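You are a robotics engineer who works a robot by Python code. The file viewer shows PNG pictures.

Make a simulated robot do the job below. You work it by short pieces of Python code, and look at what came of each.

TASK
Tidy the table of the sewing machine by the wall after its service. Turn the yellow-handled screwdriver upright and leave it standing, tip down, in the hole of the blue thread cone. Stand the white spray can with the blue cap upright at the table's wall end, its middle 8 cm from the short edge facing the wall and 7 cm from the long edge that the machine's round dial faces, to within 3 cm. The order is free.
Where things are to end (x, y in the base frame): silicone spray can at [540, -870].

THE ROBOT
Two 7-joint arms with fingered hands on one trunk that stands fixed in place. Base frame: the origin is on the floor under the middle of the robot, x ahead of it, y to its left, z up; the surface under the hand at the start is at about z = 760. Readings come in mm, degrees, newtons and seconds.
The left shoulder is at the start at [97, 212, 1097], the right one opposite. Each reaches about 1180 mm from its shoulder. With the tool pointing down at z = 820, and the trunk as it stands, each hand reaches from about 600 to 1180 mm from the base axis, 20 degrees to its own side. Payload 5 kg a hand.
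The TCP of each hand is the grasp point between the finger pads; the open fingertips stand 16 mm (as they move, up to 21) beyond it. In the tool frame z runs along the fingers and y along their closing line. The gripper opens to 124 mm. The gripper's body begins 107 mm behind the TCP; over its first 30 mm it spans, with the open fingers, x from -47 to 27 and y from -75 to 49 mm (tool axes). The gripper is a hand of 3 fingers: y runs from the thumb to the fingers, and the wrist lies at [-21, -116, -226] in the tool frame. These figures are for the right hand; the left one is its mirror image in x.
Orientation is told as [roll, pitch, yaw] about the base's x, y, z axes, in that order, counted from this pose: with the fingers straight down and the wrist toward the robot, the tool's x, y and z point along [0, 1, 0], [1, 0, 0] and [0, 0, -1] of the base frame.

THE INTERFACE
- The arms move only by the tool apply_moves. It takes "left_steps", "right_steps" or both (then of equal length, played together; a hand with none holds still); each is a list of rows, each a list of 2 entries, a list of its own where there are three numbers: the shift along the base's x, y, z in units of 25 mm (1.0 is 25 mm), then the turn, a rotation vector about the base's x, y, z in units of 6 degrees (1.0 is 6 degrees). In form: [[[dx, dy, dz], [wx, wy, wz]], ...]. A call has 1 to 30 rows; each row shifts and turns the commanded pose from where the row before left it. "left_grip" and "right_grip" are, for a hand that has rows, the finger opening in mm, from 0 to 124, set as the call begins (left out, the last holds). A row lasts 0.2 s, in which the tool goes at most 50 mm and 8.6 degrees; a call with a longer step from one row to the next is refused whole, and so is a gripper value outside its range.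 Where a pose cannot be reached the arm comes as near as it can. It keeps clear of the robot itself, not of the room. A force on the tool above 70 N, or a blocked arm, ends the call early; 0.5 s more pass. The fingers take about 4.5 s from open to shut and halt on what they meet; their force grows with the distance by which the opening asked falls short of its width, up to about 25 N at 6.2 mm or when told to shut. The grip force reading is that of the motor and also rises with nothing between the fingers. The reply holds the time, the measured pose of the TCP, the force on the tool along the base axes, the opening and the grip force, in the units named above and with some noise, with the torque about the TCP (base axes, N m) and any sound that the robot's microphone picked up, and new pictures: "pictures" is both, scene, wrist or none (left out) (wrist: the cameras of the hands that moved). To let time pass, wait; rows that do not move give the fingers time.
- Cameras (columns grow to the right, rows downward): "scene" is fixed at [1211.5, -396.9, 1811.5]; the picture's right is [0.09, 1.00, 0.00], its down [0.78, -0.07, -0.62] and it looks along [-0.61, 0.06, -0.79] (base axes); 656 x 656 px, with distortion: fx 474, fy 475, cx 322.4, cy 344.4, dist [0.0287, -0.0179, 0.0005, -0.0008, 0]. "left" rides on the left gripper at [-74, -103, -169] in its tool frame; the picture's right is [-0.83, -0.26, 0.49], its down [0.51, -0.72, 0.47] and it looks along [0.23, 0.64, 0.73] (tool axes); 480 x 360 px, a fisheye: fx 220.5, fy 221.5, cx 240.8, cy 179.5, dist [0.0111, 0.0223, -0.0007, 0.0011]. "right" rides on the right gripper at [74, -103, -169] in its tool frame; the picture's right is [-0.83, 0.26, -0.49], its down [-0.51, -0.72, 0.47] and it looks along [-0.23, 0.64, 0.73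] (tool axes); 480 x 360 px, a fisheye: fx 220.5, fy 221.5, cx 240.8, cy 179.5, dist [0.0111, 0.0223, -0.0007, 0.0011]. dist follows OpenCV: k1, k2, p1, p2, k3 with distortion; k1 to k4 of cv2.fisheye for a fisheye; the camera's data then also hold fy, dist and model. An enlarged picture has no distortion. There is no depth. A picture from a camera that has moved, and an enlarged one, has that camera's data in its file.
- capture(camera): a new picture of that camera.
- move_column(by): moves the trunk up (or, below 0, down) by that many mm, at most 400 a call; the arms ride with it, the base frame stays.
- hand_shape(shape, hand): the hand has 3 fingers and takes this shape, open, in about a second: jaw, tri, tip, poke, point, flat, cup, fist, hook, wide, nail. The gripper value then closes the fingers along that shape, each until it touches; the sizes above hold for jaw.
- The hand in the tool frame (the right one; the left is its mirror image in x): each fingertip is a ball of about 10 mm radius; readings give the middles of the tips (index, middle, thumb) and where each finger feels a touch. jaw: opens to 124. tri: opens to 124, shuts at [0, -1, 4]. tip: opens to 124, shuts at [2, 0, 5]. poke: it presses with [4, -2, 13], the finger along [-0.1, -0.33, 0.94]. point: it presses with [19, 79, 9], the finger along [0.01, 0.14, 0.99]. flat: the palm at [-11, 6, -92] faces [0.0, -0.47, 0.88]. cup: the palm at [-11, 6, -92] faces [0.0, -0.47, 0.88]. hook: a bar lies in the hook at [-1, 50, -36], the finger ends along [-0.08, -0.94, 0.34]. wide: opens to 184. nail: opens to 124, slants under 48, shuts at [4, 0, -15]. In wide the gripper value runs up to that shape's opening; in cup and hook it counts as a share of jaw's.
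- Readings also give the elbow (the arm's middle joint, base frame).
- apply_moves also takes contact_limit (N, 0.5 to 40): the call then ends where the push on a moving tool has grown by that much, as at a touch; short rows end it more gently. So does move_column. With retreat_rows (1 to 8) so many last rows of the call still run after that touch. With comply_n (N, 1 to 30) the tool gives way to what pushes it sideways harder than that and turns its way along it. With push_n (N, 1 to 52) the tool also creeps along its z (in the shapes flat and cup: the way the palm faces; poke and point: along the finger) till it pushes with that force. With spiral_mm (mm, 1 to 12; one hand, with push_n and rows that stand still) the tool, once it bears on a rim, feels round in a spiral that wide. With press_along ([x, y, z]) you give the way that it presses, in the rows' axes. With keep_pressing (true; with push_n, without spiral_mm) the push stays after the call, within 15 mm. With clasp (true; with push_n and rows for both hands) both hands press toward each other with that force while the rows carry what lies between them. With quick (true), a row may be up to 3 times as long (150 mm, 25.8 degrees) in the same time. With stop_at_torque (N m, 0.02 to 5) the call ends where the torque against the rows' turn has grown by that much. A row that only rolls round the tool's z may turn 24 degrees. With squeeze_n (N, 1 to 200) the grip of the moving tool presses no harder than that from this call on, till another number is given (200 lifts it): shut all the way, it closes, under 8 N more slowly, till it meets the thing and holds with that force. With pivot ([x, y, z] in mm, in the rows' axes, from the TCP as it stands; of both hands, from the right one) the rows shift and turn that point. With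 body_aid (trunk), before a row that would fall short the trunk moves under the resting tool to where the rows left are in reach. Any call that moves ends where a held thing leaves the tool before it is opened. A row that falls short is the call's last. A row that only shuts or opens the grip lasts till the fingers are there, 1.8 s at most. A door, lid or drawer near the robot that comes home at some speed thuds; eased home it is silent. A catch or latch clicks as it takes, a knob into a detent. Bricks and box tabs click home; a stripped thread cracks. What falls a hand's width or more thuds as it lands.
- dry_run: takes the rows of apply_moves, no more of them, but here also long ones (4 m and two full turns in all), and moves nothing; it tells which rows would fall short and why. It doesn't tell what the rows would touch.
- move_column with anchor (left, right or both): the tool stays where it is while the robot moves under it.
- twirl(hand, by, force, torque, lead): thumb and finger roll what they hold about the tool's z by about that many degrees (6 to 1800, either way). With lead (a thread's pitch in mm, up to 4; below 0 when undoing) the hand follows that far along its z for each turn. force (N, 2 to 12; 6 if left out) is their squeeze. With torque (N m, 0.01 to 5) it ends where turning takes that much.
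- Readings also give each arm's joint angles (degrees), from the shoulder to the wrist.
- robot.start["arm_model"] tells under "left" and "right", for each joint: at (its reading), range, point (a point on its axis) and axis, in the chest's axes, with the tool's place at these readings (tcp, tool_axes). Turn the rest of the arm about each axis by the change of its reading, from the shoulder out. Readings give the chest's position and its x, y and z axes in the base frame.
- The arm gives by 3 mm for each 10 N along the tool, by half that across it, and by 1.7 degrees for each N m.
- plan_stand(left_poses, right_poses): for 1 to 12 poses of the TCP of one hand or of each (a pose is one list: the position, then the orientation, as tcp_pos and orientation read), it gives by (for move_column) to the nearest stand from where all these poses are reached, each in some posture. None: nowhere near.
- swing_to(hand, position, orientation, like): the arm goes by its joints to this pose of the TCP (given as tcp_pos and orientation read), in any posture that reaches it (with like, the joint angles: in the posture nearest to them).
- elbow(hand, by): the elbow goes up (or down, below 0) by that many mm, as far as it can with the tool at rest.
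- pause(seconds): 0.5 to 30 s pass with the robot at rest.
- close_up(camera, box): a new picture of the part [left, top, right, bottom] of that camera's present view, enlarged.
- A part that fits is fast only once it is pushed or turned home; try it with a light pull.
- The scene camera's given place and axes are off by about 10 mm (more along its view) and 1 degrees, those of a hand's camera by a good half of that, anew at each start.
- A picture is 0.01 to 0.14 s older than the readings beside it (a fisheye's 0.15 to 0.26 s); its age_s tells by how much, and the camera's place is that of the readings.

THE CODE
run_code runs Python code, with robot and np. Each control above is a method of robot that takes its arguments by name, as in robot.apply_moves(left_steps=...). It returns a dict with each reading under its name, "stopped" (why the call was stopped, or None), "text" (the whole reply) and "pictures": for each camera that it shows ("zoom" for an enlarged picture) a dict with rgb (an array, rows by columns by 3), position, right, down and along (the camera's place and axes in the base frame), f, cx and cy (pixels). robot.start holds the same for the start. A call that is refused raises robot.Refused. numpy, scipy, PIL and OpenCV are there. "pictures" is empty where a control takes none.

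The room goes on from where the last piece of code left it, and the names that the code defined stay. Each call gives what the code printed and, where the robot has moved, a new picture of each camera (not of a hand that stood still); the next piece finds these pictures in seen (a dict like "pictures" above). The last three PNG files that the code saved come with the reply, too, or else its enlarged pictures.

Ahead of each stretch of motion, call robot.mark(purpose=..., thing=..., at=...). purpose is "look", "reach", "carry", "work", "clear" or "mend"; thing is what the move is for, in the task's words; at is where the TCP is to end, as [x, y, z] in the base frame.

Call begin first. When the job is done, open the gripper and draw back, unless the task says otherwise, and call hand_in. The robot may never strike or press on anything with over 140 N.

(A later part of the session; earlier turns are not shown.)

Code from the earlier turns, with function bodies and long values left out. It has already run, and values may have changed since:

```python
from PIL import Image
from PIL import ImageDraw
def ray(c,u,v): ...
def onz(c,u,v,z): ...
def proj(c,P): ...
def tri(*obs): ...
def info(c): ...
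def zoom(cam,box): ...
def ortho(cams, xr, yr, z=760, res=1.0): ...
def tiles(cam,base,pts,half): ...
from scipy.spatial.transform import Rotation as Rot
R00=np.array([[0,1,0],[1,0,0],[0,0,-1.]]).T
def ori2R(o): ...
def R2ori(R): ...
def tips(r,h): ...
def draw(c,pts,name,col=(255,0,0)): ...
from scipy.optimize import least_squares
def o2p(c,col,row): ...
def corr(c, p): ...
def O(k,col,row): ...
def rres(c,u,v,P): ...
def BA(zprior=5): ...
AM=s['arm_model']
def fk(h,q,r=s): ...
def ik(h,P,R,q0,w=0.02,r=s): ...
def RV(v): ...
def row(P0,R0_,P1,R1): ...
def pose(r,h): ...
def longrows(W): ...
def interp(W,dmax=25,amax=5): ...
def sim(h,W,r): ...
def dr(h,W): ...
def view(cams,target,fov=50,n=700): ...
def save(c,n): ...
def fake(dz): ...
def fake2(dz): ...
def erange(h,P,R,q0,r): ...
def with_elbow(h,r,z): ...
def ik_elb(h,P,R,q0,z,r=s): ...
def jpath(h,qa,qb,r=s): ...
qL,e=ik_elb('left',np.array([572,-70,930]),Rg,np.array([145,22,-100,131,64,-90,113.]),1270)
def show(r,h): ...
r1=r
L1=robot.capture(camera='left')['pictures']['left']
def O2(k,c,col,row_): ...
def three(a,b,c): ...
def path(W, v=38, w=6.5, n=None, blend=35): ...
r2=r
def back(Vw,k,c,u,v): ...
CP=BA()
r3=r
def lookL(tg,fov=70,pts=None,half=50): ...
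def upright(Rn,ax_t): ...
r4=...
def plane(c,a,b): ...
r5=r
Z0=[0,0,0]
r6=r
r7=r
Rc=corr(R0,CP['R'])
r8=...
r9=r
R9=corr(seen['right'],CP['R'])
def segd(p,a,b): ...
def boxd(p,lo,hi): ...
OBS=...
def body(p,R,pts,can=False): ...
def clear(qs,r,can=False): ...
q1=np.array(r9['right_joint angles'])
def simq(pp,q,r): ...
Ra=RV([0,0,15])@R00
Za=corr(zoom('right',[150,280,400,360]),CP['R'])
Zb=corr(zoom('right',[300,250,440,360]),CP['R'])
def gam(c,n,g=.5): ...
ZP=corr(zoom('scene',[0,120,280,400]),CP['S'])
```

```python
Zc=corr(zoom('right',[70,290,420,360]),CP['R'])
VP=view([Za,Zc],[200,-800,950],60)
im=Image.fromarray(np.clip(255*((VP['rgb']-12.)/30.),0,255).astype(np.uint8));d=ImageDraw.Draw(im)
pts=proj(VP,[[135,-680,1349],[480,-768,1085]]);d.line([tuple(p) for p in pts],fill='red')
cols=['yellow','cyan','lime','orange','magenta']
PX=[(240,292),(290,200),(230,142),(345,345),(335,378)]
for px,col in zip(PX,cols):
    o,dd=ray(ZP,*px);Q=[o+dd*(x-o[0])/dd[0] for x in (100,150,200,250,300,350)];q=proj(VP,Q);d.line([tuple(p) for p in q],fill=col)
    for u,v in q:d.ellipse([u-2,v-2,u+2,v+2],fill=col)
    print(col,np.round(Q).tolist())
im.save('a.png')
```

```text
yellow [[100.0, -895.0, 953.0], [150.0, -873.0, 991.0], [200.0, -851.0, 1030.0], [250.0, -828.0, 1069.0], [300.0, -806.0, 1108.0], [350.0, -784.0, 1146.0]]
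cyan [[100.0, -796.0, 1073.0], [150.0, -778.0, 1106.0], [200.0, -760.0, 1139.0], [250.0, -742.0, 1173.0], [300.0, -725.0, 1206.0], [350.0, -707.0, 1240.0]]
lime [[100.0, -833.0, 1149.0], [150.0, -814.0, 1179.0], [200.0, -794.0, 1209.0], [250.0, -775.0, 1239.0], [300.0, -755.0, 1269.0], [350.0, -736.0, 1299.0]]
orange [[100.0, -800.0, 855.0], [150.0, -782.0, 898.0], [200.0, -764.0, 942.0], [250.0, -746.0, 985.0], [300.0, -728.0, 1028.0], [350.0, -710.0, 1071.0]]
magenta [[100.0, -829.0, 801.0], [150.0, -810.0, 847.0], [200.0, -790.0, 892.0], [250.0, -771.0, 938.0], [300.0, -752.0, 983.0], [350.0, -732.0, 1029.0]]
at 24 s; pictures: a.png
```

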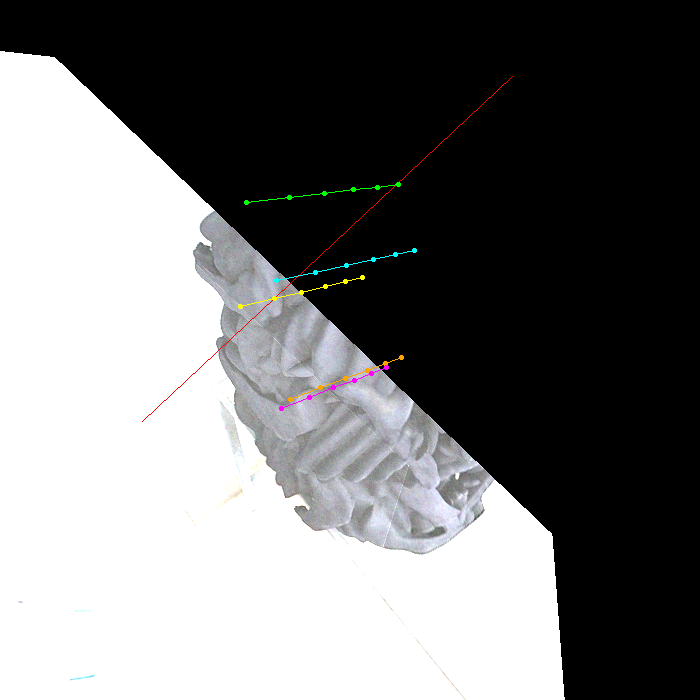

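```python
OBS['pile']=lambda p:min(boxd(p,[30,-1100,600],[200,-740,1170])-100,boxd(p,[30,-1100,600],[220,-660,900])-80)
OBS['table']=lambda p:boxd(p,[470,-950,700],[1030,150,760])+(0 if p[0]<500 else 999)
def ik_q3(P,R,q0,v,r):
    lo,hi=np.array(AM['right']['range']).T
    def f(q):
        p,Rq,pts=fk('right',q,r)
        return np.concatenate([p-P,np.degrees(Rot.from_matrix(Rq@R.T).as_rotvec())*5,[q[2]-v]])
    so=least_squares(f,np.clip(q0,lo+.1,hi-.1),bounds=(lo,hi));return so.x,np.linalg.norm(so.fun)
for ya in (30,):
  Ra=RV([0,0,ya])@R00
  for v in (-50,-25,0,20):
    qg,e=ik_q3(np.array([826,52,860]),Ra,np.array([50,5,v,80,20,-70,20.]),v,r9)
    print(ya,v,round(e,1),qg.round(),fk('right',qg,r9)[2][3].round(),clear([qg],r9))
    for yb in (-60,):
        Rb=RV([0,0,yb])@R00
        W=[([826,52,860],Ra),([826,52,960],Ra),([700,-85,1020],Ra),([545,-200,1020],R00),([540,-870,950],Rb),([540,-870,860],Rb)]
        q2,e=simq(path(W),qg,r9);print('   ',yb,e,q2[-1].round(),[fk('right',q,r9)[2][3].round().tolist() for q in q2[8::7]],clear(q2,r9,True),len(q2))
```

```text
30 -50 0.0 [ 60.  13. -50.  73.  34. -62.  12.] [ 388. -296. 1048.] {'bar': (373, 'fore', 0), 'pole': (608, 'elbow', 0), 'mach': (71, 'fore', 0), 'disc': (465, 'elbow', 0), 'cone': (51, 'hand', 0), 'pile': (263, 'elbow', 0), 'lefthand': (218, 'wrist', 0), 'table': (215, 'elbow', 0)}
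    -60 0.0 [  8.  65.   4.  77.  35. -60.  56.] [[348.0, -427.0, 1068.0], [182.0, -571.0, 1075.0], [41.0, -667.0, 1200.0], [5.0, -663.0, 1190.0], [46.0, -646.0, 1149.0]] {'bar': (183, 'hand', 23), 'pole': (134, 'hand', 31), 'mach': (36, 'hand', 13), 'disc': (29, 'hand', 29), 'cone': (51, 'hand', 0), 'pile': (-129, 'fore', 33), 'lefthand': (169, 'wrist', 4), 'table': (179, 'hand', 31)} 37
30 -25 0.0 [ 50.   0. -25.  73.  19. -70.  -5.] [ 340. -199.  991.] {'bar': (436, 'fore', 0), 'pole': (716, 'elbow', 0), 'mach': (98, 'fore', 0), 'disc': (567, 'elbow', 0), 'cone': (48, 'fore', 0), 'pile': (320, 'elbow', 0), 'lefthand': (218, 'wrist', 0), 'table': (180, 'elbow', 0)}
    -60 0.0 [ 25.  35.  36.  77.   7. -73.  21.] [[309.0, -281.0, 972.0], [155.0, -352.0, 913.0], [94.0, -422.0, 928.0], [112.0, -484.0, 968.0], [134.0, -502.0, 986.0]] {'bar': (183, 'hand', 23), 'pole': (134, 'hand', 31), 'mach': (36, 'hand', 13), 'disc': (29, 'hand', 29), 'cone': (48, 'fore', 0), 'pile': (-31, 'fore', 33), 'lefthand': (169, 'wrist', 4), 'table': (179, 'hand', 31)} 37
30 0 0.0 [ 46. -17.  -0.  73.   0. -73. -25.] [306. -72. 990.] {'bar': (457, 'wrist', 0), 'pole': (792, 'wrist', 0), 'mach': (130, 'fore', 0), 'disc': (676, 'fore', 0), 'cone': (28, 'fore', 0), 'pile': (436, 'elbow', 0), 'lefthand': (218, 'wrist', 0), 'table': (192, 'fore', 0)}
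    -60 0.0 [ 40.  21.  54.  77. -11. -72.  -0.] [[284.0, -96.0, 966.0], [173.0, -115.0, 908.0], [204.0, -228.0, 908.0], [244.0, -357.0, 951.0], [243.0, -412.0, 975.0]] {'bar': (183, 'hand', 23), 'pole': (134, 'hand', 31), 'mach': (36, 'hand', 13), 'disc': (29, 'hand', 29), 'cone': (28, 'fore', 0), 'pile': (38, 'fore', 36), 'lefthand': (169, 'wrist', 4), 'table': (179, 'hand', 31)} 37
30 20 11.2 [ 47. -23.   9.  73.  -6. -73. -32.] [ 302.  -31. 1005.] {'bar': (455, 'wrist', 0), 'pole': (789, 'wrist', 0), 'mach': (136, 'wrist', 0), 'disc': (689, 'wrist', 0), 'cone': (24, 'fore', 0), 'pile': (478, 'elbow', 0), 'lefthand': (221, 'wrist', 0), 'table': (204, 'fore', 0)}
    -60 0.0 [ 44.  19.  59.  77. -15. -71.  -5.] [[280.0, -49.0, 981.0], [183.0, -58.0, 928.0], [233.0, -186.0, 922.0], [276.0, -331.0, 961.0], [270.0, -395.0, 983.0]] {'bar': (183, 'hand', 23), 'pole': (134, 'hand', 31), 'mach': (36, 'hand', 13), 'disc': (29, 'hand', 29), 'cone': (23, 'fore', 0), 'pile': (49, 'fore', 36), 'lefthand': (169, 'wrist', 4), 'table': (179, 'hand', 31)} 37
at 24 s; pictures: none, as the robot has not moved
```

```python
Ra=RV([0,0,35])@R00
qP,e=ik_q3(np.array([826,52,1010]),Ra,np.array([50,5,-15,80,20,-70,0.]),-15,r9);print(qP.round(),e,fk('right',qP,r9)[2][3].round())
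qs,e=simq(path([([826,52,1010],Ra),([826,52,862],Ra)]),qP,r9);print(qs[-1].round(),clear(qs,r9))
def plen(qs): 
    ps=np.array([fk('right',q,r9)[0] for q in qs]);return round(np.linalg.norm(np.diff(ps,axis=0),axis=1).sum())
for Pm in ([620,-330,1340],[620,-250,1300],[660,-280,1300],[620,-220,1250]):
  for ze in (1380,1440,1500):
    qM,e=ik_elb('right',np.array(Pm),RV([0,0,15])@R00,np.array([135,42,-90,110,74,-70,60.]),ze,r9)
    a=[q1*(1-t)+qM*t for t in np.linspace(0,1,25)];b=[qM*(1-t)+qP*t for t in np.linspace(0,1,25)]
    ca,cb=clear(a,r9),clear(b,r9)
    print(Pm,ze,qM.round(),plen(a),plen(b),{k:ca[k][0] for k in('bar','mach','pile')},{k:cb[k][0] for k in('bar','mach','pile','cone','lefthand')})
jpath('right',qM,qP,r9)
```

```text
[ 55.  -6. -15.  81.  16. -87. -14.] 2.7190118743094315e-13 [ 373. -154. 1026.]
[ 48.  -5. -16.  72.  16. -72. -17.] {'bar': (414, 'fore', 0), 'pole': (740, 'elbow', 0), 'mach': (105, 'fore', 7), 'disc': (596, 'elbow', 0), 'cone': (49, 'fore', 7), 'pile': (355, 'elbow', 7), 'lefthand': (136, 'hand', 0), 'table': (181, 'elbow', 7)}
[620, -330, 1340] 1380 [106.  71. -66. 115.  84. -82.  30.] 400 629 {'bar': 96, 'mach': 235, 'pile': -1} {'bar': 222, 'mach': 146, 'pile': 43, 'cone': 116, 'lefthand': 134}
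[620, -330, 1340] 1440 [132.  72. -97. 115.  89. -73.  30.] 429 694 {'bar': 90, 'mach': 226, 'pile': 12} {'bar': 222, 'mach': 152, 'pile': 98, 'cone': 116, 'lefthand': 99}
[620, -330, 1340] 1500 [ 155.   69. -124.  115.   94.  -64.   30.] 459 768 {'bar': 81, 'mach': 213, 'pile': 14} {'bar': 222, 'mach': 152, 'pile': 157, 'cone': 116, 'lefthand': 46}
[620, -250, 1300] 1380 [106.  65. -71. 120.  79. -80.  40.] 470 570 {'bar': 87, 'mach': 196, 'pile': -13} {'bar': 237, 'mach': 149, 'pile': 58, 'cone': 116, 'lefthand': 122}
[620, -250, 1300] 1440 [126.  66. -94. 120.  82. -71.  42.] 483 626 {'bar': 83, 'mach': 194, 'pile': 2} {'bar': 227, 'mach': 152, 'pile': 107, 'cone': 116, 'lefthand': 78}
[620, -250, 1300] 1500 [ 144.   64. -116.  120.   86.  -63.   43.] 495 690 {'bar': 78, 'mach': 190, 'pile': 6} {'bar': 230, 'mach': 152, 'pile': 164, 'cone': 116, 'lefthand': 30}
[660, -280, 1300] 1380 [107.  65. -72. 114.  79. -78.  34.] 478 559 {'bar': 63, 'mach': 190, 'pile': -14} {'bar': 235, 'mach': 148, 'pile': 60, 'cone': 116, 'lefthand': 125}
[660, -280, 1300] 1440 [126.  66. -96. 114.  84. -69.  36.] 491 615 {'bar': 61, 'mach': 185, 'pile': 0} {'bar': 226, 'mach': 152, 'pile': 108, 'cone': 116, 'lefthand': 88}
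[660, -280, 1300] 1500 [ 143.   63. -118.  114.   88.  -61.   36.] 505 679 {'bar': 57, 'mach': 178, 'pile': 4} {'bar': 230, 'mach': 152, 'pile': 165, 'cone': 116, 'lefthand': 41}
[620, -220, 1250] 1380 [107.  64. -79. 123.  74. -75.  46.] 513 546 {'bar': 79, 'mach': 159, 'pile': -17} {'bar': 235, 'mach': 150, 'pile': 63, 'cone': 116, 'lefthand': 103}
[620, -220, 1250] 1440 [ 125.   64. -100.  123.   77.  -67.   48.] 521 605 {'bar': 76, 'mach': 159, 'pile': -4} {'bar': 226, 'mach': 152, 'pile': 112, 'cone': 116, 'lefthand': 58}
[620, -220, 1250] 1500 [ 141.   61. -119.  123.   80.  -59.   50.] 528 670 {'bar': 71, 'mach': 158, 'pile': 0} {'bar': 230, 'mach': 152, 'pile': 169, 'cone': 116, 'lefthand': 13}
   [ 620. -220. 1250.] [-0.  0. 15.] elb [ 240. -618. 1500.] wr [ 514. -271. 1475.]
   [ 678. -163. 1273.] [-11.  -4.  26.] elb [ 312. -574. 1492.] wr [ 549. -200. 1489.]
   [ 724.  -88. 1292.] [-19.  -7.  36.] elb [ 379. -523. 1459.] wr [ 576. -128. 1495.]
   [ 758.  -13. 1307.] [-24. -11.  44.] elb [ 432. -466. 1404.] wr [ 597.  -66. 1497.]
   [ 786.   45. 1313.] [-26. -14.  48.] elb [ 466. -406. 1332.] wr [ 619.  -22. 1492.]
   [ 814.   77. 1298.] [-23. -16.  47.] elb [ 478. -343. 1252.] wr [ 648.   -0. 1475.]
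   [ 840.   81. 1248.] [-18. -15.  44.] elb [ 465. -280. 1169.] wr [ 685.    0. 1433.]
   [ 851.   68. 1152.] [-10. -10.  39.] elb [ 429. -216. 1091.] wr [ 722.  -14. 1355.]
   [ 826.   52. 1010.] [-0.  0. 35.] elb [ 373. -154. 1026.] wr [ 743.  -32. 1235.]
at 24 s; pictures: none, as the robot has not moved
```

```python
Pm=[620,-305,1330]
qM,e=ik_elb('right',np.array(Pm),RV([0,0,15])@R00,np.array([135,42,-90,110,74,-70,60.]),1420,r9);print(qM.round())
robot.mark(purpose='reach',thing='white spray can with the blue cap',at=[826,52,862])
r=robot.swing_to(hand='right',position=Pm,orientation=[0,0,15],like=qM.tolist());show(r,'right');r10=r
qa=np.array(r['right_joint angles'])
print(clear([qa*(1-t)+qP*t for t in np.linspace(0,1,25)],r))
```

```text
[122.  70. -86. 117.  86. -76.  34.]
None {'t': 31.4, 'tcp_pos': [619.8, -305.3, 1330.1], 'orientation': [0.1, -0.2, 15.0], 'force': [0.5, 0.2, -0.2], 'moment': [-0.01, -0.03, 0.01], 'width': 123.8, 'grip_force': 0.1, 'shape': 'jaw', 'fingertips': [[9.5, 70.6, 3.4], [-15.8, 72.2, 4.8], [-0.5, -71.6, 1.7]], 'joint angles': [118.2, 70.1, -81.7, 116.4, 85.1, -76.6, 33.5], 'elbow': [214.4, -651.8, 1411.7], 'chest position': [6.2, 0.3, 1357.5]}
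{'bar': (233, 'elbow', 12), 'pole': (430, 'elbow', 8), 'mach': (151, 'fore', 23), 'disc': (405, 'elbow', 12), 'cone': (114, 'hand', 24), 'pile': (72, 'elbow', 0), 'lefthand': (116, 'hand', 19), 'table': (198, 'elbow', 24)}
at 31 s; pictures: scene, right
```

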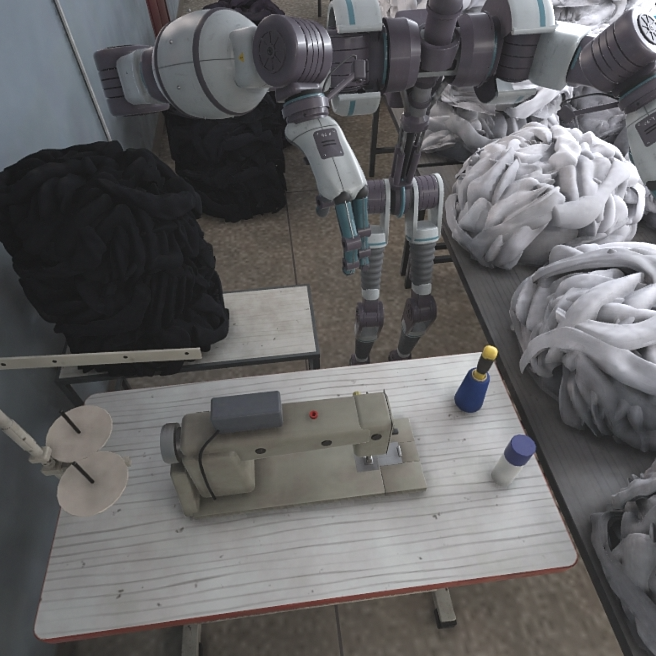

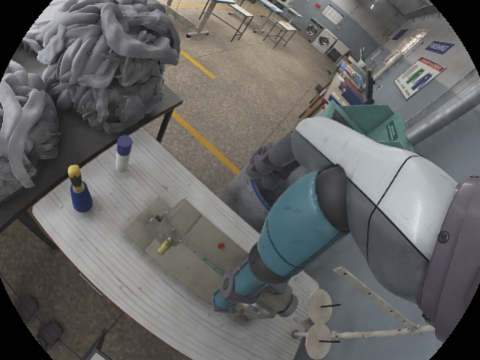

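```python
robot.mark(purpose='reach',thing='white spray can with the blue cap',at=[826,52,862])
r=robot.swing_to(hand='right',position=[826,52,1010],orientation=[0,0,35],like=qP.tolist());show(r,'right');r11=r
def lookR(tg,fov=70,pts=None,half=50):
    L=robot.capture(camera='right')['pictures']['right']
    return view([corr(c,CP['R']) for c in [L]+tiles('right',L,pts or [tg],half)],tg,fov)
can=np.array([826,52.4,919.])
V11=lookR([826,52,870],50,[[826,52,800],[826,52,900]]);draw(V11,[can,[826,52.4,760]],'a.png')
ZS11=corr(zoom('scene',[440,330,610,500]),CP['S']);draw(ZS11,np.r_[[can],tips(r,'right')],'b.png')
qs,e=simq(path([([826,52,1010],Ra),([826,52,862],Ra)]),np.array(r['right_joint angles']),r);print(qs[-1].round(),clear(qs,r))
```

```text
None {'t': 35.9, 'tcp_pos': [825.2, 52.5, 1008.7], 'orientation': [0.0, 0.0, 35.1], 'force': [0.1, 0.0, -0.3], 'moment': [0.03, 0.03, 0.01], 'width': 123.8, 'grip_force': 0.0, 'shape': 'jaw', 'fingertips': [[9.5, 70.6, 3.4], [-15.8, 72.2, 4.8], [-0.5, -71.6, 1.7]], 'joint angles': [59.3, 4.3, -28.9, 80.5, 28.7, -82.2, -2.7], 'elbow': [392.7, -230.7, 1047.5], 'chest position': [6.2, 0.3, 1357.8]}
[ 52.   4. -31.  72.  27. -68.  -7.] {'bar': (380, 'fore', 0), 'pole': (662, 'elbow', 0), 'mach': (83, 'fore', 7), 'disc': (520, 'elbow', 0), 'cone': (49, 'hand', 7), 'pile': (300, 'elbow', 7), 'lefthand': (136, 'hand', 0), 'table': (185, 'elbow', 7)}
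at 36 s; pictures: scene, right, a.png, b.png
```

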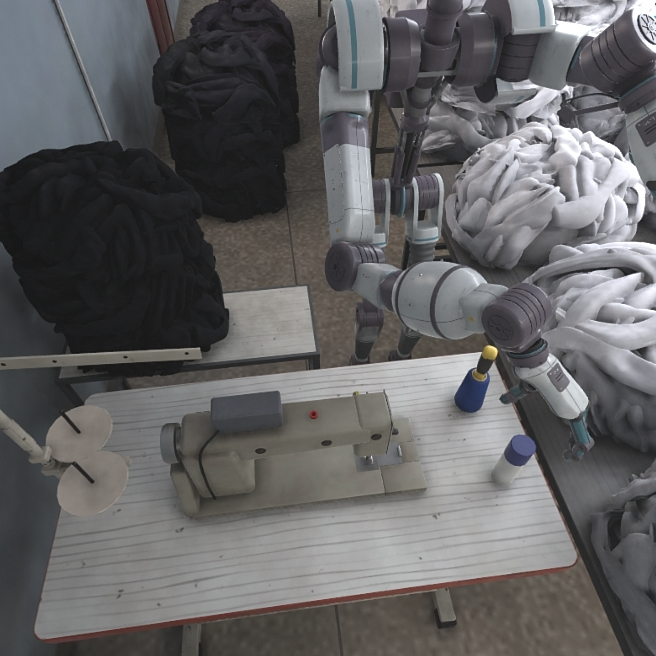

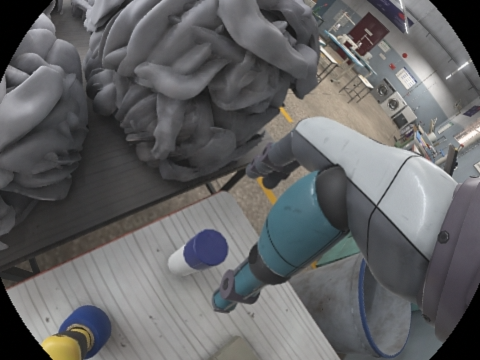

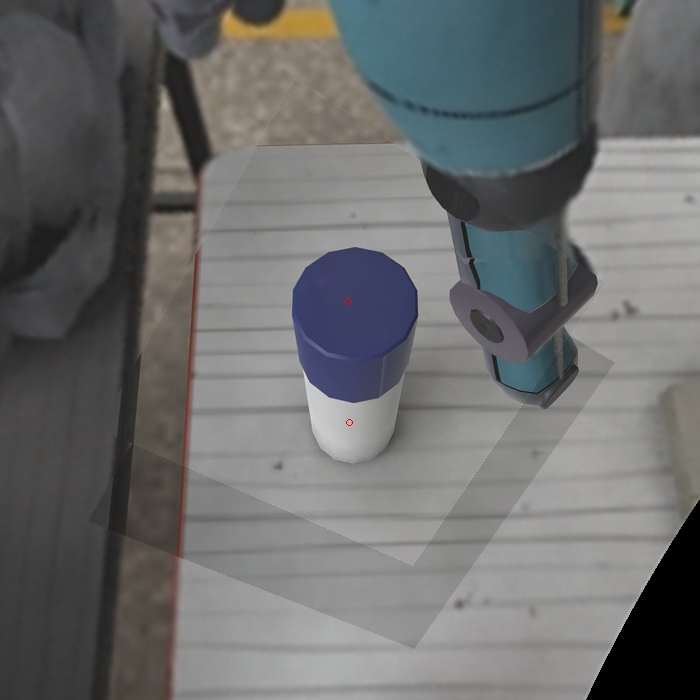

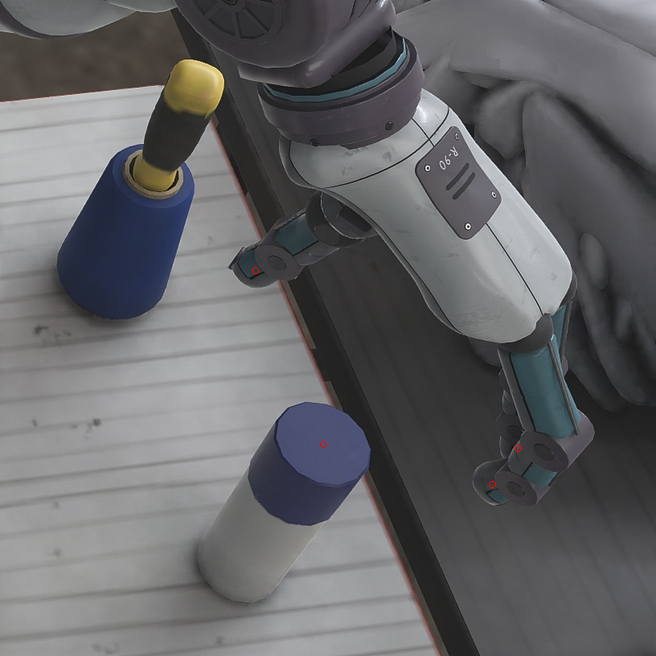

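```python
print(tri((V11,355,302),(ZS11,323,443)))
pp=path([pose(r11,'right'),([824.6,53.2,940],Ra),([824.6,53.2,863],Ra)],n=8)
robot.mark(purpose='reach',thing='white spray can with the blue cap',at=[825,53,863])
r=robot.apply_moves(right_steps=longrows(pp),right_grip=84);show(r,'right');r12=r
V12=lookR([826,52,870],60,[[826,52,800],[826,52,900]]);draw(V12,tips(r,'right'),'a.png')
ZS11=corr(zoom('scene',[440,330,610,500]),CP['S']);draw(ZS11,np.r_[[can],tips(r,'right')],'b.png')
```

```text
(array([825.5,  50.9, 920.5]), [1.0, 1.0])
None {'t': 38.0, 'tcp_pos': [825.9, 52.7, 863.0], 'orientation': [0.0, 0.0, 35.1], 'force': [-0.7, -1.1, 0.2], 'moment': [0.01, 0.05, 0.01], 'width': 85.3, 'grip_force': 0.0, 'shape': 'jaw', 'fingertips': [[8.0, 50.9, 5.2], [-15.3, 52.2, 5.3], [-0.1, -52.8, 4.5]], 'joint angles': [56.3, 9.7, -41.0, 72.4, 33.5, -64.5, 0.3], 'elbow': [375.3, -266.3, 1028.9], "right joints allow a turn about the tool's z of": [130.0, -80.0], 'chest position': [6.1, 0.1, 1357.8]}
at 38 s; pictures: scene, right, a.png, b.png
```

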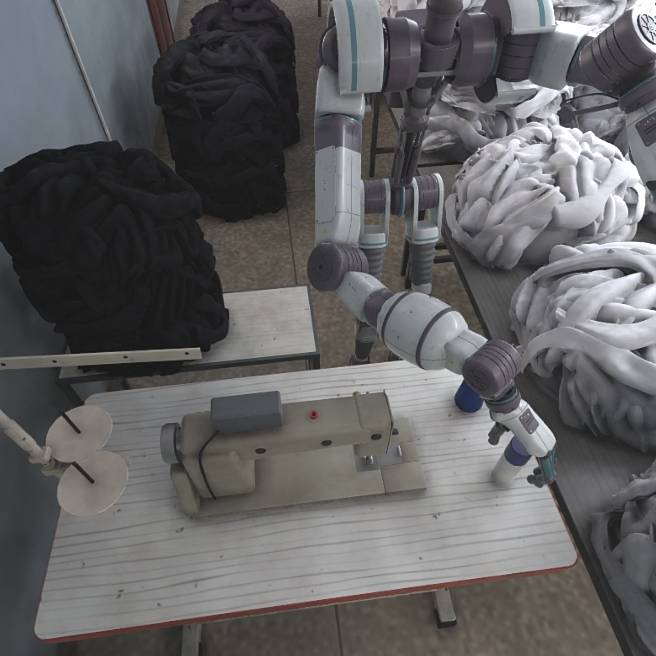

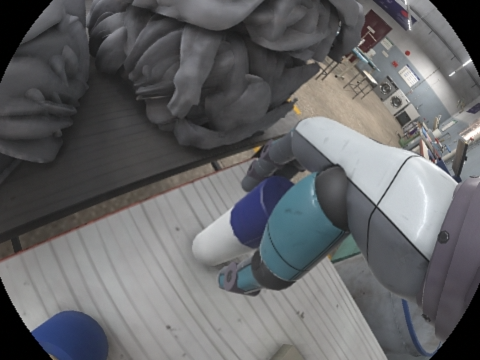

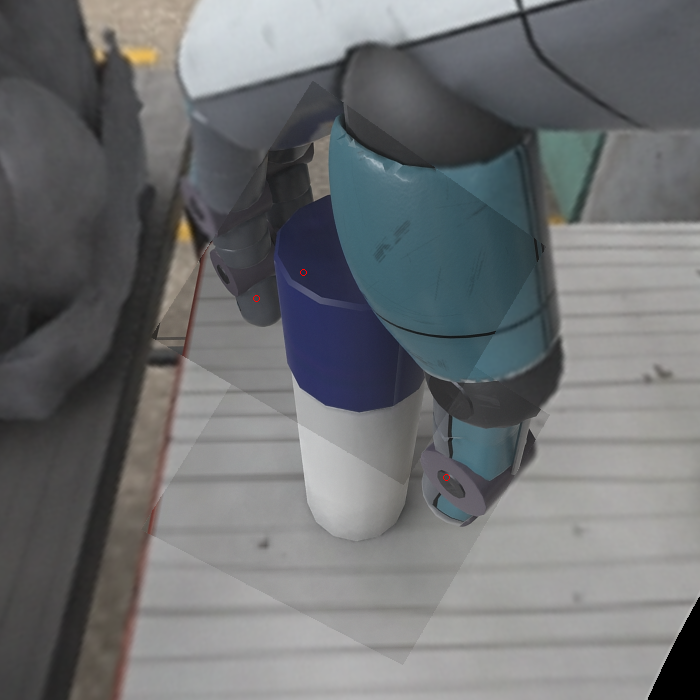

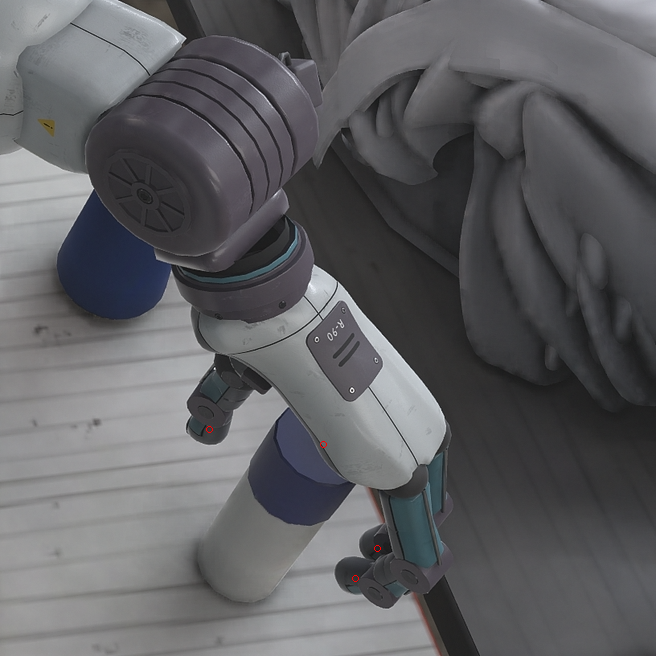

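```python
robot.mark(purpose='reach',thing='white spray can with the blue cap',at=[825,53,863])
r=robot.apply_moves(right_steps=[[Z0,Z0]],right_grip=0);show(r,'right');r13=r
V12=lookR([826,52,870],60,[[826,52,800],[826,52,900]]);draw(V12,tips(r,'right'),'a.png')
ZS11=corr(zoom('scene',[440,330,610,500]),CP['S']);draw(ZS11,np.r_[[can],tips(r,'right')],'b.png')
```

```text
None {'t': 40.6, 'tcp_pos': [825.0, 53.2, 861.9], 'orientation': [0.0, 0.0, 35.1], 'force': [-0.4, -0.4, 0.3], 'mean force': [0.1, 0.01, 0.17], 'moment': [0.01, -0.01, -0.02], 'width': 36.8, 'grip_force': 25.0, 'shape': 'jaw', 'fingertips': [[8.0, 26.0, 4.5], [-15.8, 25.7, 4.1], [-0.6, -33.0, 3.7]], 'touch': [[7.2, 19.1, 5.0], [-14.3, 18.5, 5.2], [-3.0, -25.6, 2.9]], 'joint angles': [56.2, 9.7, -41.0, 72.4, 33.4, -64.5, 0.3], 'elbow': [375.3, -266.3, 1028.9], "right joints allow a turn about the tool's z of": [130.0, -80.0], 'chest position': [6.3, 0.2, 1357.7]}
at 41 s; pictures: scene, right, a.png, b.png
```

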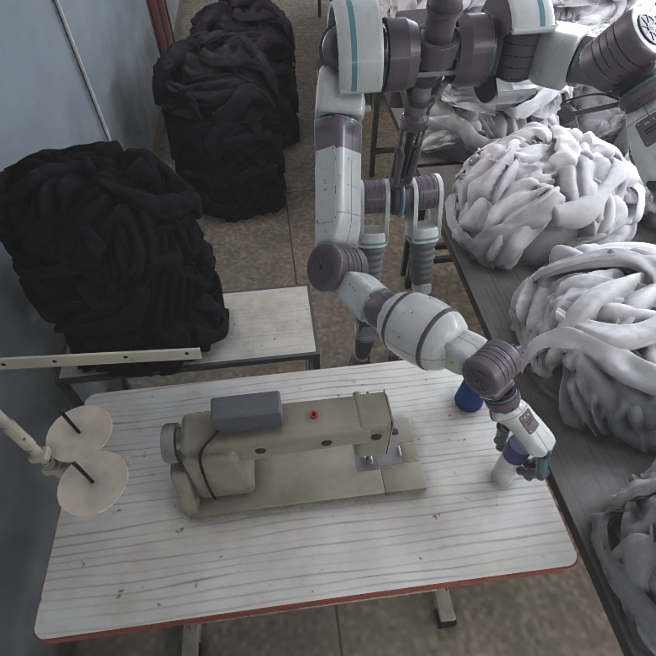

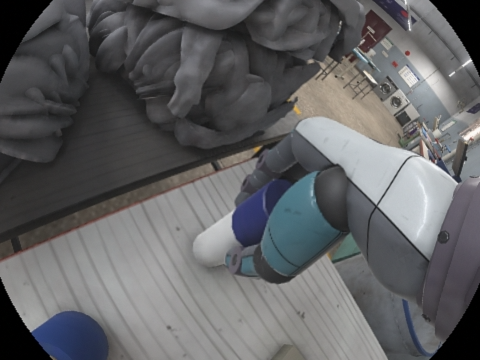

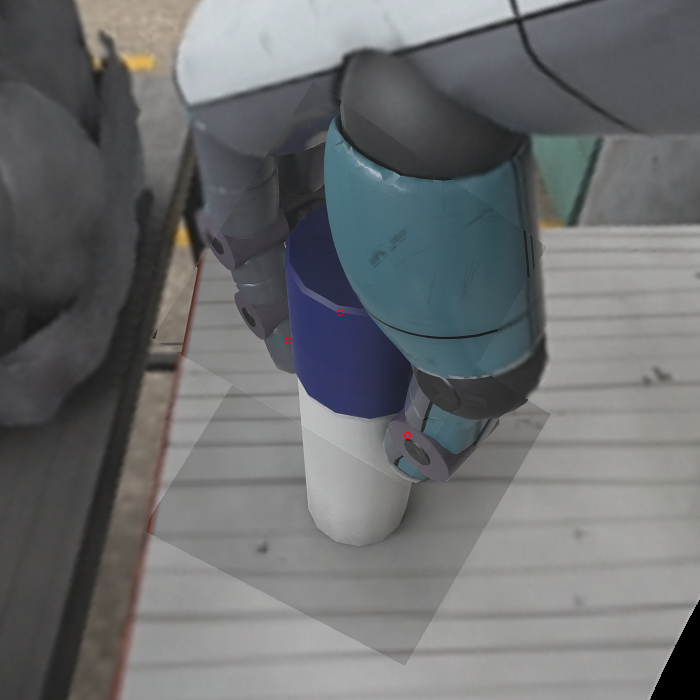

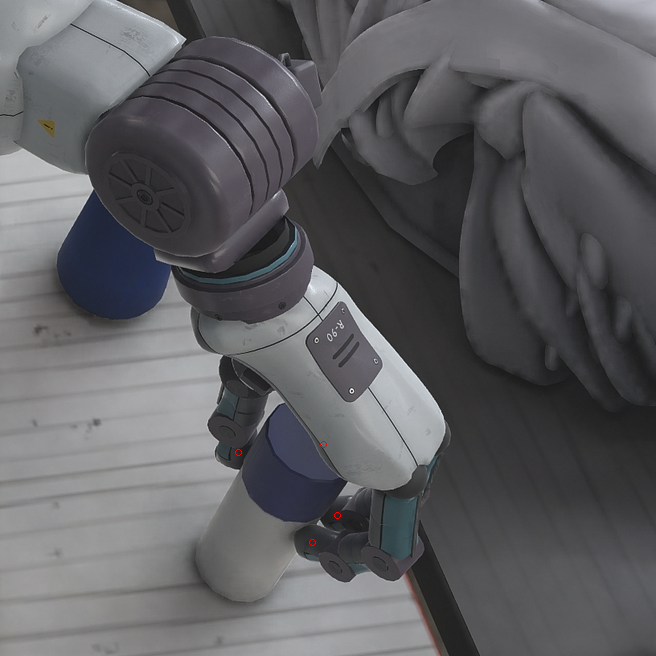

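```python
qg=np.array(r13['right_joint angles']);Pg,Rg_=pose(r13,'right')
for yb in (-50,-70):
  for v in (50,70,90,110):
    Rb=RV([0,0,yb])@R00
    q,e=ik_q3(np.array([540,-870,862]),Rb,np.array([50,19,v,77,-15,-71,-5.]),v,r13)
    c=clear([q],r13,True);print(yb,v,round(e,1),q.round(),fk('right',q,r13)[2][3].round(),{k:c[k][:2] for k in('mach','pile','disc')})
for A,ya in (([600,-150,1010],10),([540,-200,980],0),([520,-260,950],-10),([680,-90,1050],20)):
    W=[(Pg,Rg_),(Pg+[0,0,90],Rg_),([730,-70,1010],RV([0,0,25])@R00),(A,RV([0,0,ya])@R00)]
    qs,e=simq(path(W),qg,r13);c=clear(qs,r13,True);print(A,qs[-1].round(),fk('right',qs[-1],r13)[2][3].round(),{k:c[k] for k in('mach','pile','cone')})
    for v in (70,90):
        Rb=RV([0,0,-60])@R00
        qB,e=ik_q3(np.array([540,-870,930]),Rb,np.array([50,19,v,77,-15,-71,-5.]),v,r13)
        b=[qs[-1]*(1-t)+qB*t for t in np.linspace(0,1,31)];c=clear(b,r13,True)
        ps=np.array([fk('right',q,r13)[0] for q in b]);tl_=max(np.degrees(np.arccos(-fk('right',q,r13)[1][2,2].clip(-1,1))) for q in b)
        print('    ',v,'maxx',ps[:,0].max().round(),'z',ps[:,2].min().round(),ps[:,2].max().round(),'tilt',round(tl_),{k:c[k] for k in('mach','pile','disc','bar')})
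```

```text
-50 50 0.0 [ 35.  26.  50.  76.   2. -73.  -5.] [ 204. -444.  973.] {'mach': (130, 'hand'), 'pile': (9, 'fore'), 'disc': (46, 'hand')}
-50 70 0.0 [ 53.  16.  70.  76. -17. -70. -27.] [ 323. -377. 1015.] {'mach': (130, 'hand'), 'pile': (56, 'fore'), 'disc': (46, 'hand')}
-50 90 0.0 [ 71.  13.  90.  76. -32. -62. -46.] [ 414. -354. 1110.] {'mach': (130, 'hand'), 'pile': (76, 'fore'), 'disc': (46, 'hand')}
-50 110 0.0 [ 89.  16. 110.  76. -45. -50. -64.] [ 460. -377. 1233.] {'mach': (130, 'hand'), 'pile': (77, 'wrist'), 'disc': (46, 'hand')}
-70 50 0.0 [ 39.  22.  50.  77. -16. -74.  14.] [ 234. -418.  974.] {'mach': (88, 'hand'), 'pile': (48, 'fore'), 'disc': (55, 'hand')}
-70 70 0.0 [ 55.  13.  70.  77. -33. -65.  -5.] [ 344. -352. 1023.] {'mach': (88, 'hand'), 'pile': (91, 'fore'), 'disc': (55, 'hand')}
-70 90 0.0 [ 73.  10.  90.  77. -47. -53. -22.] [ 427. -330. 1118.] {'mach': (88, 'hand'), 'pile': (108, 'wrist'), 'disc': (55, 'hand')}
-70 110 0.0 [ 90.  13. 110.  77. -58. -38. -37.] [ 470. -352. 1238.] {'mach': (88, 'hand'), 'pile': (108, 'wrist'), 'disc': (55, 'hand')}
[600, -150, 1010] [ 38.  33. -26. 127.  28. -95.  31.] [ 229. -457.  995.] {'mach': (54, 'hand', 13), 'pile': (59, 'elbow', 13), 'cone': (48, 'hand', 0)}
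     70 maxx 756.0 z 930.0 1208.0 tilt 25 {'mach': (-30, 'can', 3), 'pile': (59, 'elbow', 0), 'disc': (4, 'can', 25), 'bar': (-16, 'hand', 17)}
     90 maxx 761.0 z 930.0 1333.0 tilt 37 {'mach': (-20, 'can', 2), 'pile': (59, 'elbow', 0), 'disc': (41, 'hand', 30), 'bar': (-5, 'can', 14)}
[540, -200, 980] [ 27.  37. -21. 134.  22. -96.  39.] [ 151. -491.  984.] {'mach': (37, 'hand', 14), 'pile': (24, 'elbow', 16), 'cone': (48, 'hand', 0)}
     70 maxx 706.0 z 930.0 1191.0 tilt 26 {'mach': (-24, 'can', 5), 'pile': (24, 'elbow', 0), 'disc': (28, 'can', 25), 'bar': (-34, 'hand', 11)}
     90 maxx 709.0 z 930.0 1312.0 tilt 38 {'mach': (-6, 'can', 4), 'pile': (24, 'elbow', 0), 'disc': (41, 'hand', 30), 'bar': (-25, 'can', 11)}
[520, -260, 950] [ 18.  40. -15. 135.  18. -93.  45.] [  92. -514.  987.] {'mach': (6, 'hand', 13), 'pile': (5, 'elbow', 17), 'cone': (48, 'hand', 0)}
     70 maxx 672.0 z 930.0 1166.0 tilt 26 {'mach': (-24, 'can', 7), 'pile': (5, 'elbow', 0), 'disc': (41, 'hand', 30), 'bar': (5, 'hand', 11)}
     90 maxx 676.0 z 930.0 1282.0 tilt 37 {'mach': (-8, 'can', 6), 'pile': (5, 'elbow', 0), 'disc': (41, 'hand', 30), 'bar': (-13, 'hand', 8)}
[680, -90, 1050] [ 50.  26. -30. 114.  33. -94.  22.] [ 317. -405. 1025.] {'mach': (73, 'fore', 0), 'pile': (135, 'elbow', 11), 'cone': (48, 'hand', 0)}
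     70 maxx 817.0 z 930.0 1220.0 tilt 23 {'mach': (16, 'can', 4), 'pile': (79, 'fore', 30), 'disc': (-18, 'can', 26), 'bar': (-35, 'hand', 20)}
     90 maxx 825.0 z 930.0 1349.0 tilt 36 {'mach': (43, 'can', 3), 'pile': (91, 'wrist', 29), 'disc': (34, 'can', 26), 'bar': (-32, 'can', 18)}
at 41 s; pictures: none, as the robot has not moved
```

```python
def nullv(h,q,r):
    p0,R0_,pts0=fk(h,q,r);J=np.zeros((6,7));E=np.zeros((3,7))
    for i in range(7):
        qq=np.array(q,float);qq[i]+=.01;p,R,pts=fk(h,qq,r);J[:3,i]=(p-p0)/.01;J[3:,i]=np.degrees(Rot.from_matrix(R@R0_.T).as_rotvec())/.01*5;E[:,i]=(pts[3]-pts0[3])/.01
    n=np.linalg.svd(J)[2][-1];n*=np.sign(n[2]);return n,E@n
lo,hi=np.array(AM['right']['range']).T;mid=(lo+hi)/2;half=(hi-lo)/2
for h,a,b,via,n in (('left',r1,r2,[],11),('left',r3,r4,[(pose(r3,'left')[0]+[0,0,70],pose(r3,'left')[1])],22),('left',r4,r5,[],8),('left',r7,r8,[(pose(r7,'left')[0]+[-8,-10,110],pose(r7,'left')[1])],13),('right',r11,r12,[],8)):
    q=np.array(a[h+'_joint angles'])
    for P,R,_ in interp([pose(a,h)]+via+[pose(b,h)]): q,e=ik(h,P,R,q,r=b)
    qb=np.array(b[h+'_joint angles']);nv,ev=nullv(h,qb,b)
    print(h,n,'drift',round((qb-q)@nv,1),'toMid',round((mid-qb)@nv,1),'norm',round(((mid-qb)/half**2)@nv*1e4,1),'to0',round(-qb@nv,1),nv.round(2),ev.round(1))
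for h,qa,b in (('left',qL,r1),('right',qM,r10),('right',qP,r11)):
    qb=np.array(b[h+'_joint angles']);nv,ev=nullv(h,qb,b)
    print('swing',h,'drift',round((qb-qa)@nv,1),'toMid',round((mid-qb)@nv,1),'norm',round(((mid-qb)/half**2)@nv*1e4,1),nv.round(2),ev.round(1))
```

```text
left 11 drift 0.5 toMid 123.8 norm 57.9 to0 140.0 [-0.55  0.2   0.5   0.   -0.22 -0.47 -0.37] [ 0.1  1.5 -4.2]
left 22 drift 13.9 toMid 105.0 norm 57.1 to0 116.5 [-0.52  0.25  0.39  0.   -0.36 -0.41 -0.47] [ 2.1  1.9 -3.5]
left 8 drift 1.0 toMid 109.3 norm 62.4 to0 112.5 [-0.45  0.33  0.33  0.   -0.41 -0.36 -0.53] [ 1.5  2.6 -3.3]
left 13 drift 12.6 toMid 114.8 norm 57.1 to0 140.6 [-0.59  0.08  0.66  0.   -0.19 -0.36 -0.2 ] [ 1.3  0.4 -2.8]
right 8 drift -16.1 toMid 9.0 norm -16.7 to0 43.0 [-0.28 -0.32  0.65  0.   -0.4  -0.25 -0.42] [-1.2  2.3 -1.7]
swing left drift 5.1 toMid 101.2 norm 45.6 [-0.58  0.1   0.53  0.   -0.22 -0.54 -0.21] [ 1.2  0.7 -4.1]
swing right drift 5.4 toMid 95.1 norm 48.6 [-0.62 -0.03  0.74 -0.   -0.12 -0.23 -0.02] [ 0.7  0.1 -1.6]
swing right drift -24.6 toMid -10.8 norm -32.1 [-0.22 -0.39  0.58  0.   -0.48 -0.23 -0.43] [-1.   3.  -1.3]
at 41 s; pictures: none, as the robot has not moved
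```

```python
def fk_fast(h,q,r):
    m=AM[h];R=np.eye(3);t=np.zeros(3);pts=[];ax=[]
    for i in range(7):
        p=np.array(m['point'][i]);a=np.array(m['axis'][i]);a=a/np.linalg.norm(a);pts.append(R@p+t);ax.append(R@a)
        th=np.radians(q[i]-m['at'][i]);K=np.array([[0,-a[2],a[1]],[a[2],0,-a[0]],[-a[1],a[0],0]]);Ri=np.eye(3)+np.sin(th)*K+(1-np.cos(th))*K@K
        t=R@(p-Ri@p)+t;R=R@Ri
    C=np.array(r['chest axes']).T;c=np.array(r['chest position'])
    P=C@(R@np.array(m['tcp'])+t)+c;pts=np.array(pts)@C.T+c;ax=np.array(ax)@C.T
    J=np.r_[np.radians(np.cross(ax,P-pts)).T,5*ax.T]
    return P,C@R@np.array(m['tool_axes']).T,pts,J
def simd(h,pp,q,r,mod,extra=1):
    q=np.array(q,float);qs=[];k,m,p,wn=mod
    for P,R in list(pp[1:])+[pp[-1]]*extra:
        for it in range(3):
            p0,R0_,pts,J=fk_fast(h,q,r);Ji=np.linalg.pinv(J)
            e=np.r_[P-p0,5*np.degrees(Rot.from_matrix(R@R0_.T).as_rotvec())]
            x=(q-mid)/half;g=-np.sign(x)*np.maximum(0,(abs(x)-m)/(1-m))**p*(half/115)**wn
            q=np.clip(q+Ji@e+(np.eye(7)-Ji@J)@g*k/3,lo,hi)
        qs.append(q)
    return qs
D=[]
for h,a,b,via,n in (('left',r1,r2,[],11),('left',r3,r4,[(pose(r3,'left')[0]+[0,0,70],pose(r3,'left')[1])],22),('left',r4,r5,[],8),('left',r5,r6,[],8),('left',r7,r8,[(pose(r7,'left')[0]+[-8,-10,110],pose(r7,'left')[1])],13),('right',r11,r12,[],8)):
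    D.append((h,path([pose(a,h)]+via+[pose(b,h)],n=n),a[h+'_joint angles'],b))
out=[]
for m,p in ((0,3),(0,5),(.3,1),(.5,1),(.7,1),(0,1)):
  for wn in (-1,0):
    for k in (1,2,4,8):
        er=[(simd(h,pp,q,b,(k,m,p,wn))[-1]-b[h+'_joint angles'])@nullv(h,np.array(b[h+'_joint angles']),b)[0] for h,pp,q,b in D]
        out.append((round(float(np.linalg.norm(er)),1),(k,m,p,wn),np.round(er,1).tolist()))
for o in sorted(out)[:10]:print(o)
```

```text
(13.6, (8, 0, 5, -1), [6.4, -5.2, 1.0, 0.7, 4.7, 9.7])
(14.7, (4, 0, 3, -1), [8.8, -5.2, 2.6, 2.2, 4.1, 9.0])
(14.8, (2, 0.3, 1, -1), [8.6, -6.6, 2.4, 2.1, 0.7, 9.5])
(14.8, (4, 0.5, 1, -1), [8.8, -5.1, 3.1, 2.8, 5.6, 8.2])
(16.0, (8, 0, 5, 0), [8.9, -3.5, 1.5, 1.1, 6.6, 10.8])
(16.6, (2, 0.3, 1, 0), [11.2, -4.1, 2.5, 2.1, 2.5, 10.7])
(17.3, (4, 0, 5, -1), [3.6, -11.0, 0.7, 0.3, -1.8, 12.8])
(17.3, (4, 0, 5, 0), [5.1, -9.6, 0.9, 0.5, -0.4, 13.4])
(17.5, (4, 0, 3, 0), [11.7, -2.6, 2.9, 2.5, 6.4, 10.4])
(17.6, (8, 0.7, 1, 0), [-0.4, -5.9, 1.7, 1.1, 3.9, 16.0])
at 41 s; pictures: none, as the robot has not moved
```

```python
MOD=(8,0,5,-1);MOD0=(0,0,5,-1)
OBS['mach']=lambda p:min(boxd(p,[700,-700,760],[840,-220,1005]),boxd(p,[678,-640,760],[840,-500,930]),boxd(p,[680,-265,930],[710,-245,990]),boxd(p,[710,-580,760],[790,-425,1050]),segd(p,[655,-272,905],[700,-272,905])-14,boxd(p,[655,-680,760],[840,-128,782]))
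print('knob',tri((corr(L1,CP['L']),383,89),(Rc,93,196)))
def summ(qs,keys=('mach','pile','cone','disc','bar')):
    c=clear(qs,r13,True);return {k:c[k][:2] for k in keys}
for ya in (-20,-45,-70):
  for zA in (930,1000):
    A=[575,-190,zA]
    W=[(Pg,Rg_),(Pg+[0,0,70],Rg_),([715,-85,zA],RV([0,0,(35+ya)/2])@R00),(A,RV([0,0,ya])@R00)]
    pp=path(W);qs=simd('right',pp,qg,r13,MOD);print(ya,zA,len(pp),qs[-1].round(),fk('right',qs[-1],r13)[2][3].round(),summ(qs,('mach','pile','cone')))
    Rb=RV([0,0,-90])@R00
    q2=simd('right',path([W[-1],([540,-330,zA],RV([0,0,(ya-90)/2])@R00),([540,-870,940],Rb),([540,-870,862],Rb)]),qs[-1],r13,MOD)
    print('      rows on',q2[-1].round(),fk('right',q2[-1],r13)[2][3].round(),summ(q2,('mach','pile','disc')))
```

```text
knob (array([ 654.5, -266. ,  909.5]), [0.1, 0.1])
-20 930 15 [  30.   33.  -30.  127.    8. -101.   56.] [ 176. -455.  968.] {'mach': (15, 'hand'), 'pile': (51, 'elbow'), 'cone': (53, 'hand')}
      rows on [ 22.  53.   7.  74.  15. -83.  74.] [ 104. -597. 1079.] {'mach': (7, 'hand'), 'pile': (-70, 'fore'), 'disc': (43, 'hand')}
-20 1000 15 [  37.   35.  -31.  130.   14. -109.   58.] [ 222. -468.  998.] {'mach': (23, 'hand'), 'pile': (51, 'elbow'), 'cone': (54, 'hand')}
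      rows on [ 21.  62.  -6.  74.  26. -80.  83.] [  95. -633. 1134.] {'mach': (30, 'hand'), 'pile': (-98, 'fore'), 'disc': (43, 'hand')}
-45 930 18 [  31.   23.  -30.  123.   -7. -115.   69.] [ 194. -385.  939.] {'mach': (6, 'hand'), 'pile': (110, 'elbow'), 'cone': (54, 'hand')}
      rows on [ 26.  41.  21.  74.  -0. -85.  61.] [ 138. -538. 1020.] {'mach': (8, 'hand'), 'pile': (-21, 'fore'), 'disc': (43, 'hand')}
-45 1000 18 [  39.   26.  -32.  127.   -1. -115.   71.] [ 247. -402.  973.] {'mach': (15, 'hand'), 'pile': (104, 'elbow'), 'cone': (54, 'hand')}
      rows on [ 23.  50.  11.  74.  11. -84.  70.] [ 111. -582. 1060.] {'mach': (12, 'can'), 'pile': (-58, 'fore'), 'disc': (43, 'hand')}
-70 930 22 [  27.   -1.  -16.  117.  -40. -115.   62.] [ 173. -197.  897.] {'mach': (1, 'hand'), 'pile': (163, 'elbow'), 'cone': (54, 'hand')}
      rows on [ 39.  24.  44.  74. -26. -80.  39.] [ 237. -429.  981.] {'mach': (19, 'hand'), 'pile': (56, 'fore'), 'disc': (43, 'hand')}
-70 1000 22 [  30.  -10.  -10.  120.  -52. -115.   47.] [ 201. -120.  916.] {'mach': (20, 'hand'), 'pile': (170, 'elbow'), 'cone': (54, 'hand')}
      rows on [ 43.  20.  50.  74. -32. -77.  34.] [ 268. -403.  986.] {'mach': (54, 'hand'), 'pile': (82, 'fore'), 'disc': (43, 'hand')}
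at 41 s; pictures: none, as the robot has not moved
```

```python
def body(p,R,pts,can=False):
    F=(((-4,28,3),24),((0,-33,2),14),((-4,42,-45),28),((0,-50,-45),22)) if can else (((9,72,3),14),((-16,72,3),14),((0,-72,2),14),((-4,65,-45),32),((0,-60,-45),24))
    S=[(p+R@np.array(t),rad,'hand') for t,rad in F+(((-8,15,-100),42),((0,-35,-115),42),((-15,-50,-160),42))]+[(p+R@np.array((74,-103,-169)),28,'cam')]
    S+=[(pts[5],72,'wrist'),(pts[3],85,'elbow')]+[(pts[3]*(1-t)+pts[5]*t,68,'fore') for t in (.25,.45,.65,.8)]
    if can:S+=[(p+R@np.array([0,0,z]),30,'can') for z in (30,80)]
    return S
Yw=lambda y:RV([0,0,y])@R00
best=None
for ya,zA,yb in ((-50,1000,-80),(-60,1000,-80),(-65,1000,-80),(-60,970,-85),(-70,970,-85)):
    W1=[(Pg,Rg_),(Pg+[0,0,75],Rg_),([715,-70,zA],Yw((35+ya)/2)),([545,-175,zA],Yw(ya)),([530,-330,zA],Yw(yb))]
    W2=[W1[-1],([540,-862,930],Yw(yb)),([540,-873,885],Yw(yb))]
    p1=path(W1);p2=path(W2)
    print(ya,zA,yb,len(p1),len(p2),dr('right',p1))
    for mod in (MOD,MOD0):
        qs=simd('right',p1,qg,r13,mod);q2=simd('right',p2+[([540,-873,862],Yw(yb))],qs[-1],r13,mod)
        print('   ',qs[-1].round(),fk('right',qs[-1],r13)[2][3].round(),summ(qs,('mach','pile','cone')),'\n       ',q2[-1].round(),fk('right',q2[-1],r13)[2][3].round(),summ(q2,('mach','pile','disc')))
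```

```text
-50 1000 -80 23 19 every row is in reach
    [  29.   -9.    6.  126.  -53. -115.   40.] [ 190. -145.  907.] {'mach': (22, 'can'), 'pile': (126, 'elbow'), 'cone': (54, 'cam')} 
        [ 40.  22.  49.  75. -23. -75.  25.] [ 245. -416.  979.] {'mach': (95, 'cam'), 'pile': (60, 'fore'), 'disc': (53, 'cam')}
    [  29.   -9.    6.  126.  -53. -115.   40.] [ 190. -142.  908.] {'mach': (27, 'can'), 'pile': (150, 'elbow'), 'cone': (54, 'cam')} 
        [ 37.  25.  45.  75. -19. -77.  29.] [ 222. -435.  977.] {'mach': (95, 'cam'), 'pile': (43, 'fore'), 'disc': (53, 'cam')}
-60 1000 -80 24 19 every row is in reach
    [  29.  -11.    8.  126.  -54. -115.   38.] [ 191. -128.  911.] {'mach': (31, 'can'), 'pile': (155, 'elbow'), 'cone': (54, 'cam')} 
        [ 40.  22.  49.  75. -24. -75.  25.] [ 247. -414.  979.] {'mach': (95, 'cam'), 'pile': (62, 'fore'), 'disc': (53, 'cam')}
    [  29.  -10.    7.  126.  -54. -115.   39.] [ 190. -134.  909.] {'mach': (39, 'can'), 'pile': (174, 'elbow'), 'cone': (54, 'cam')} 
        [ 37.  25.  45.  75. -19. -77.  29.] [ 223. -434.  977.] {'mach': (95, 'cam'), 'pile': (44, 'fore'), 'disc': (53, 'cam')}
-65 1000 -80 25 19 every row is in reach
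    [  29.  -11.    8.  126.  -55. -114.   38.] [ 191. -123.  912.] {'mach': (39, 'can'), 'pile': (167, 'elbow'), 'cone': (54, 'cam')} 
        [ 40.  22.  49.  75. -24. -75.  24.] [ 248. -414.  979.] {'mach': (95, 'cam'), 'pile': (62, 'fore'), 'disc': (53, 'cam')}
    [  29.  -10.    7.  126.  -54. -115.   39.] [ 191. -132.  910.] {'mach': (46, 'can'), 'pile': (184, 'elbow'), 'cone': (54, 'cam')} 
        [ 37.  25.  45.  75. -19. -77.  29.] [ 224. -433.  977.] {'mach': (95, 'cam'), 'pile': (45, 'fore'), 'disc': (53, 'cam')}
-60 970 -85 24 19 every row is in reach
    [  27.  -10.    7.  124.  -54. -115.   46.] [ 175. -134.  904.] {'mach': (24, 'can'), 'pile': (151, 'elbow'), 'cone': (54, 'cam')} 
        [ 41.  22.  48.  74. -26. -76.  31.] [ 249. -417.  981.] {'mach': (90, 'cam'), 'pile': (65, 'fore'), 'disc': (47, 'cam')}
    [  27.   -9.    6.  124.  -53. -115.   47.] [ 175. -143.  902.] {'mach': (31, 'can'), 'pile': (168, 'elbow'), 'cone': (54, 'cam')} 
        [ 37.  26.  42.  74. -21. -79.  36.] [ 221. -440.  979.] {'mach': (90, 'cam'), 'pile': (42, 'fore'), 'disc': (47, 'cam')}
-70 970 -85 26 19 every row is in reach
    [  27.  -11.    8.  124.  -55. -114.   45.] [ 176. -126.  906.] {'mach': (47, 'can'), 'pile': (172, 'elbow'), 'cone': (54, 'cam')} 
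        [ 41.  22.  48.  74. -26. -76.  30.] [ 250. -415.  982.] {'mach': (90, 'cam'), 'pile': (66, 'fore'), 'disc': (47, 'cam')}
    [  27.   -9.    7.  124.  -54. -115.   46.] [ 175. -137.  903.] {'mach': (49, 'can'), 'pile': (188, 'elbow'), 'cone': (54, 'cam')} 
        [ 37.  25.  43.  74. -21. -78.  35.] [ 222. -439.  979.] {'mach': (90, 'cam'), 'pile': (43, 'fore'), 'disc': (47, 'cam')}
at 41 s; pictures: scene
```

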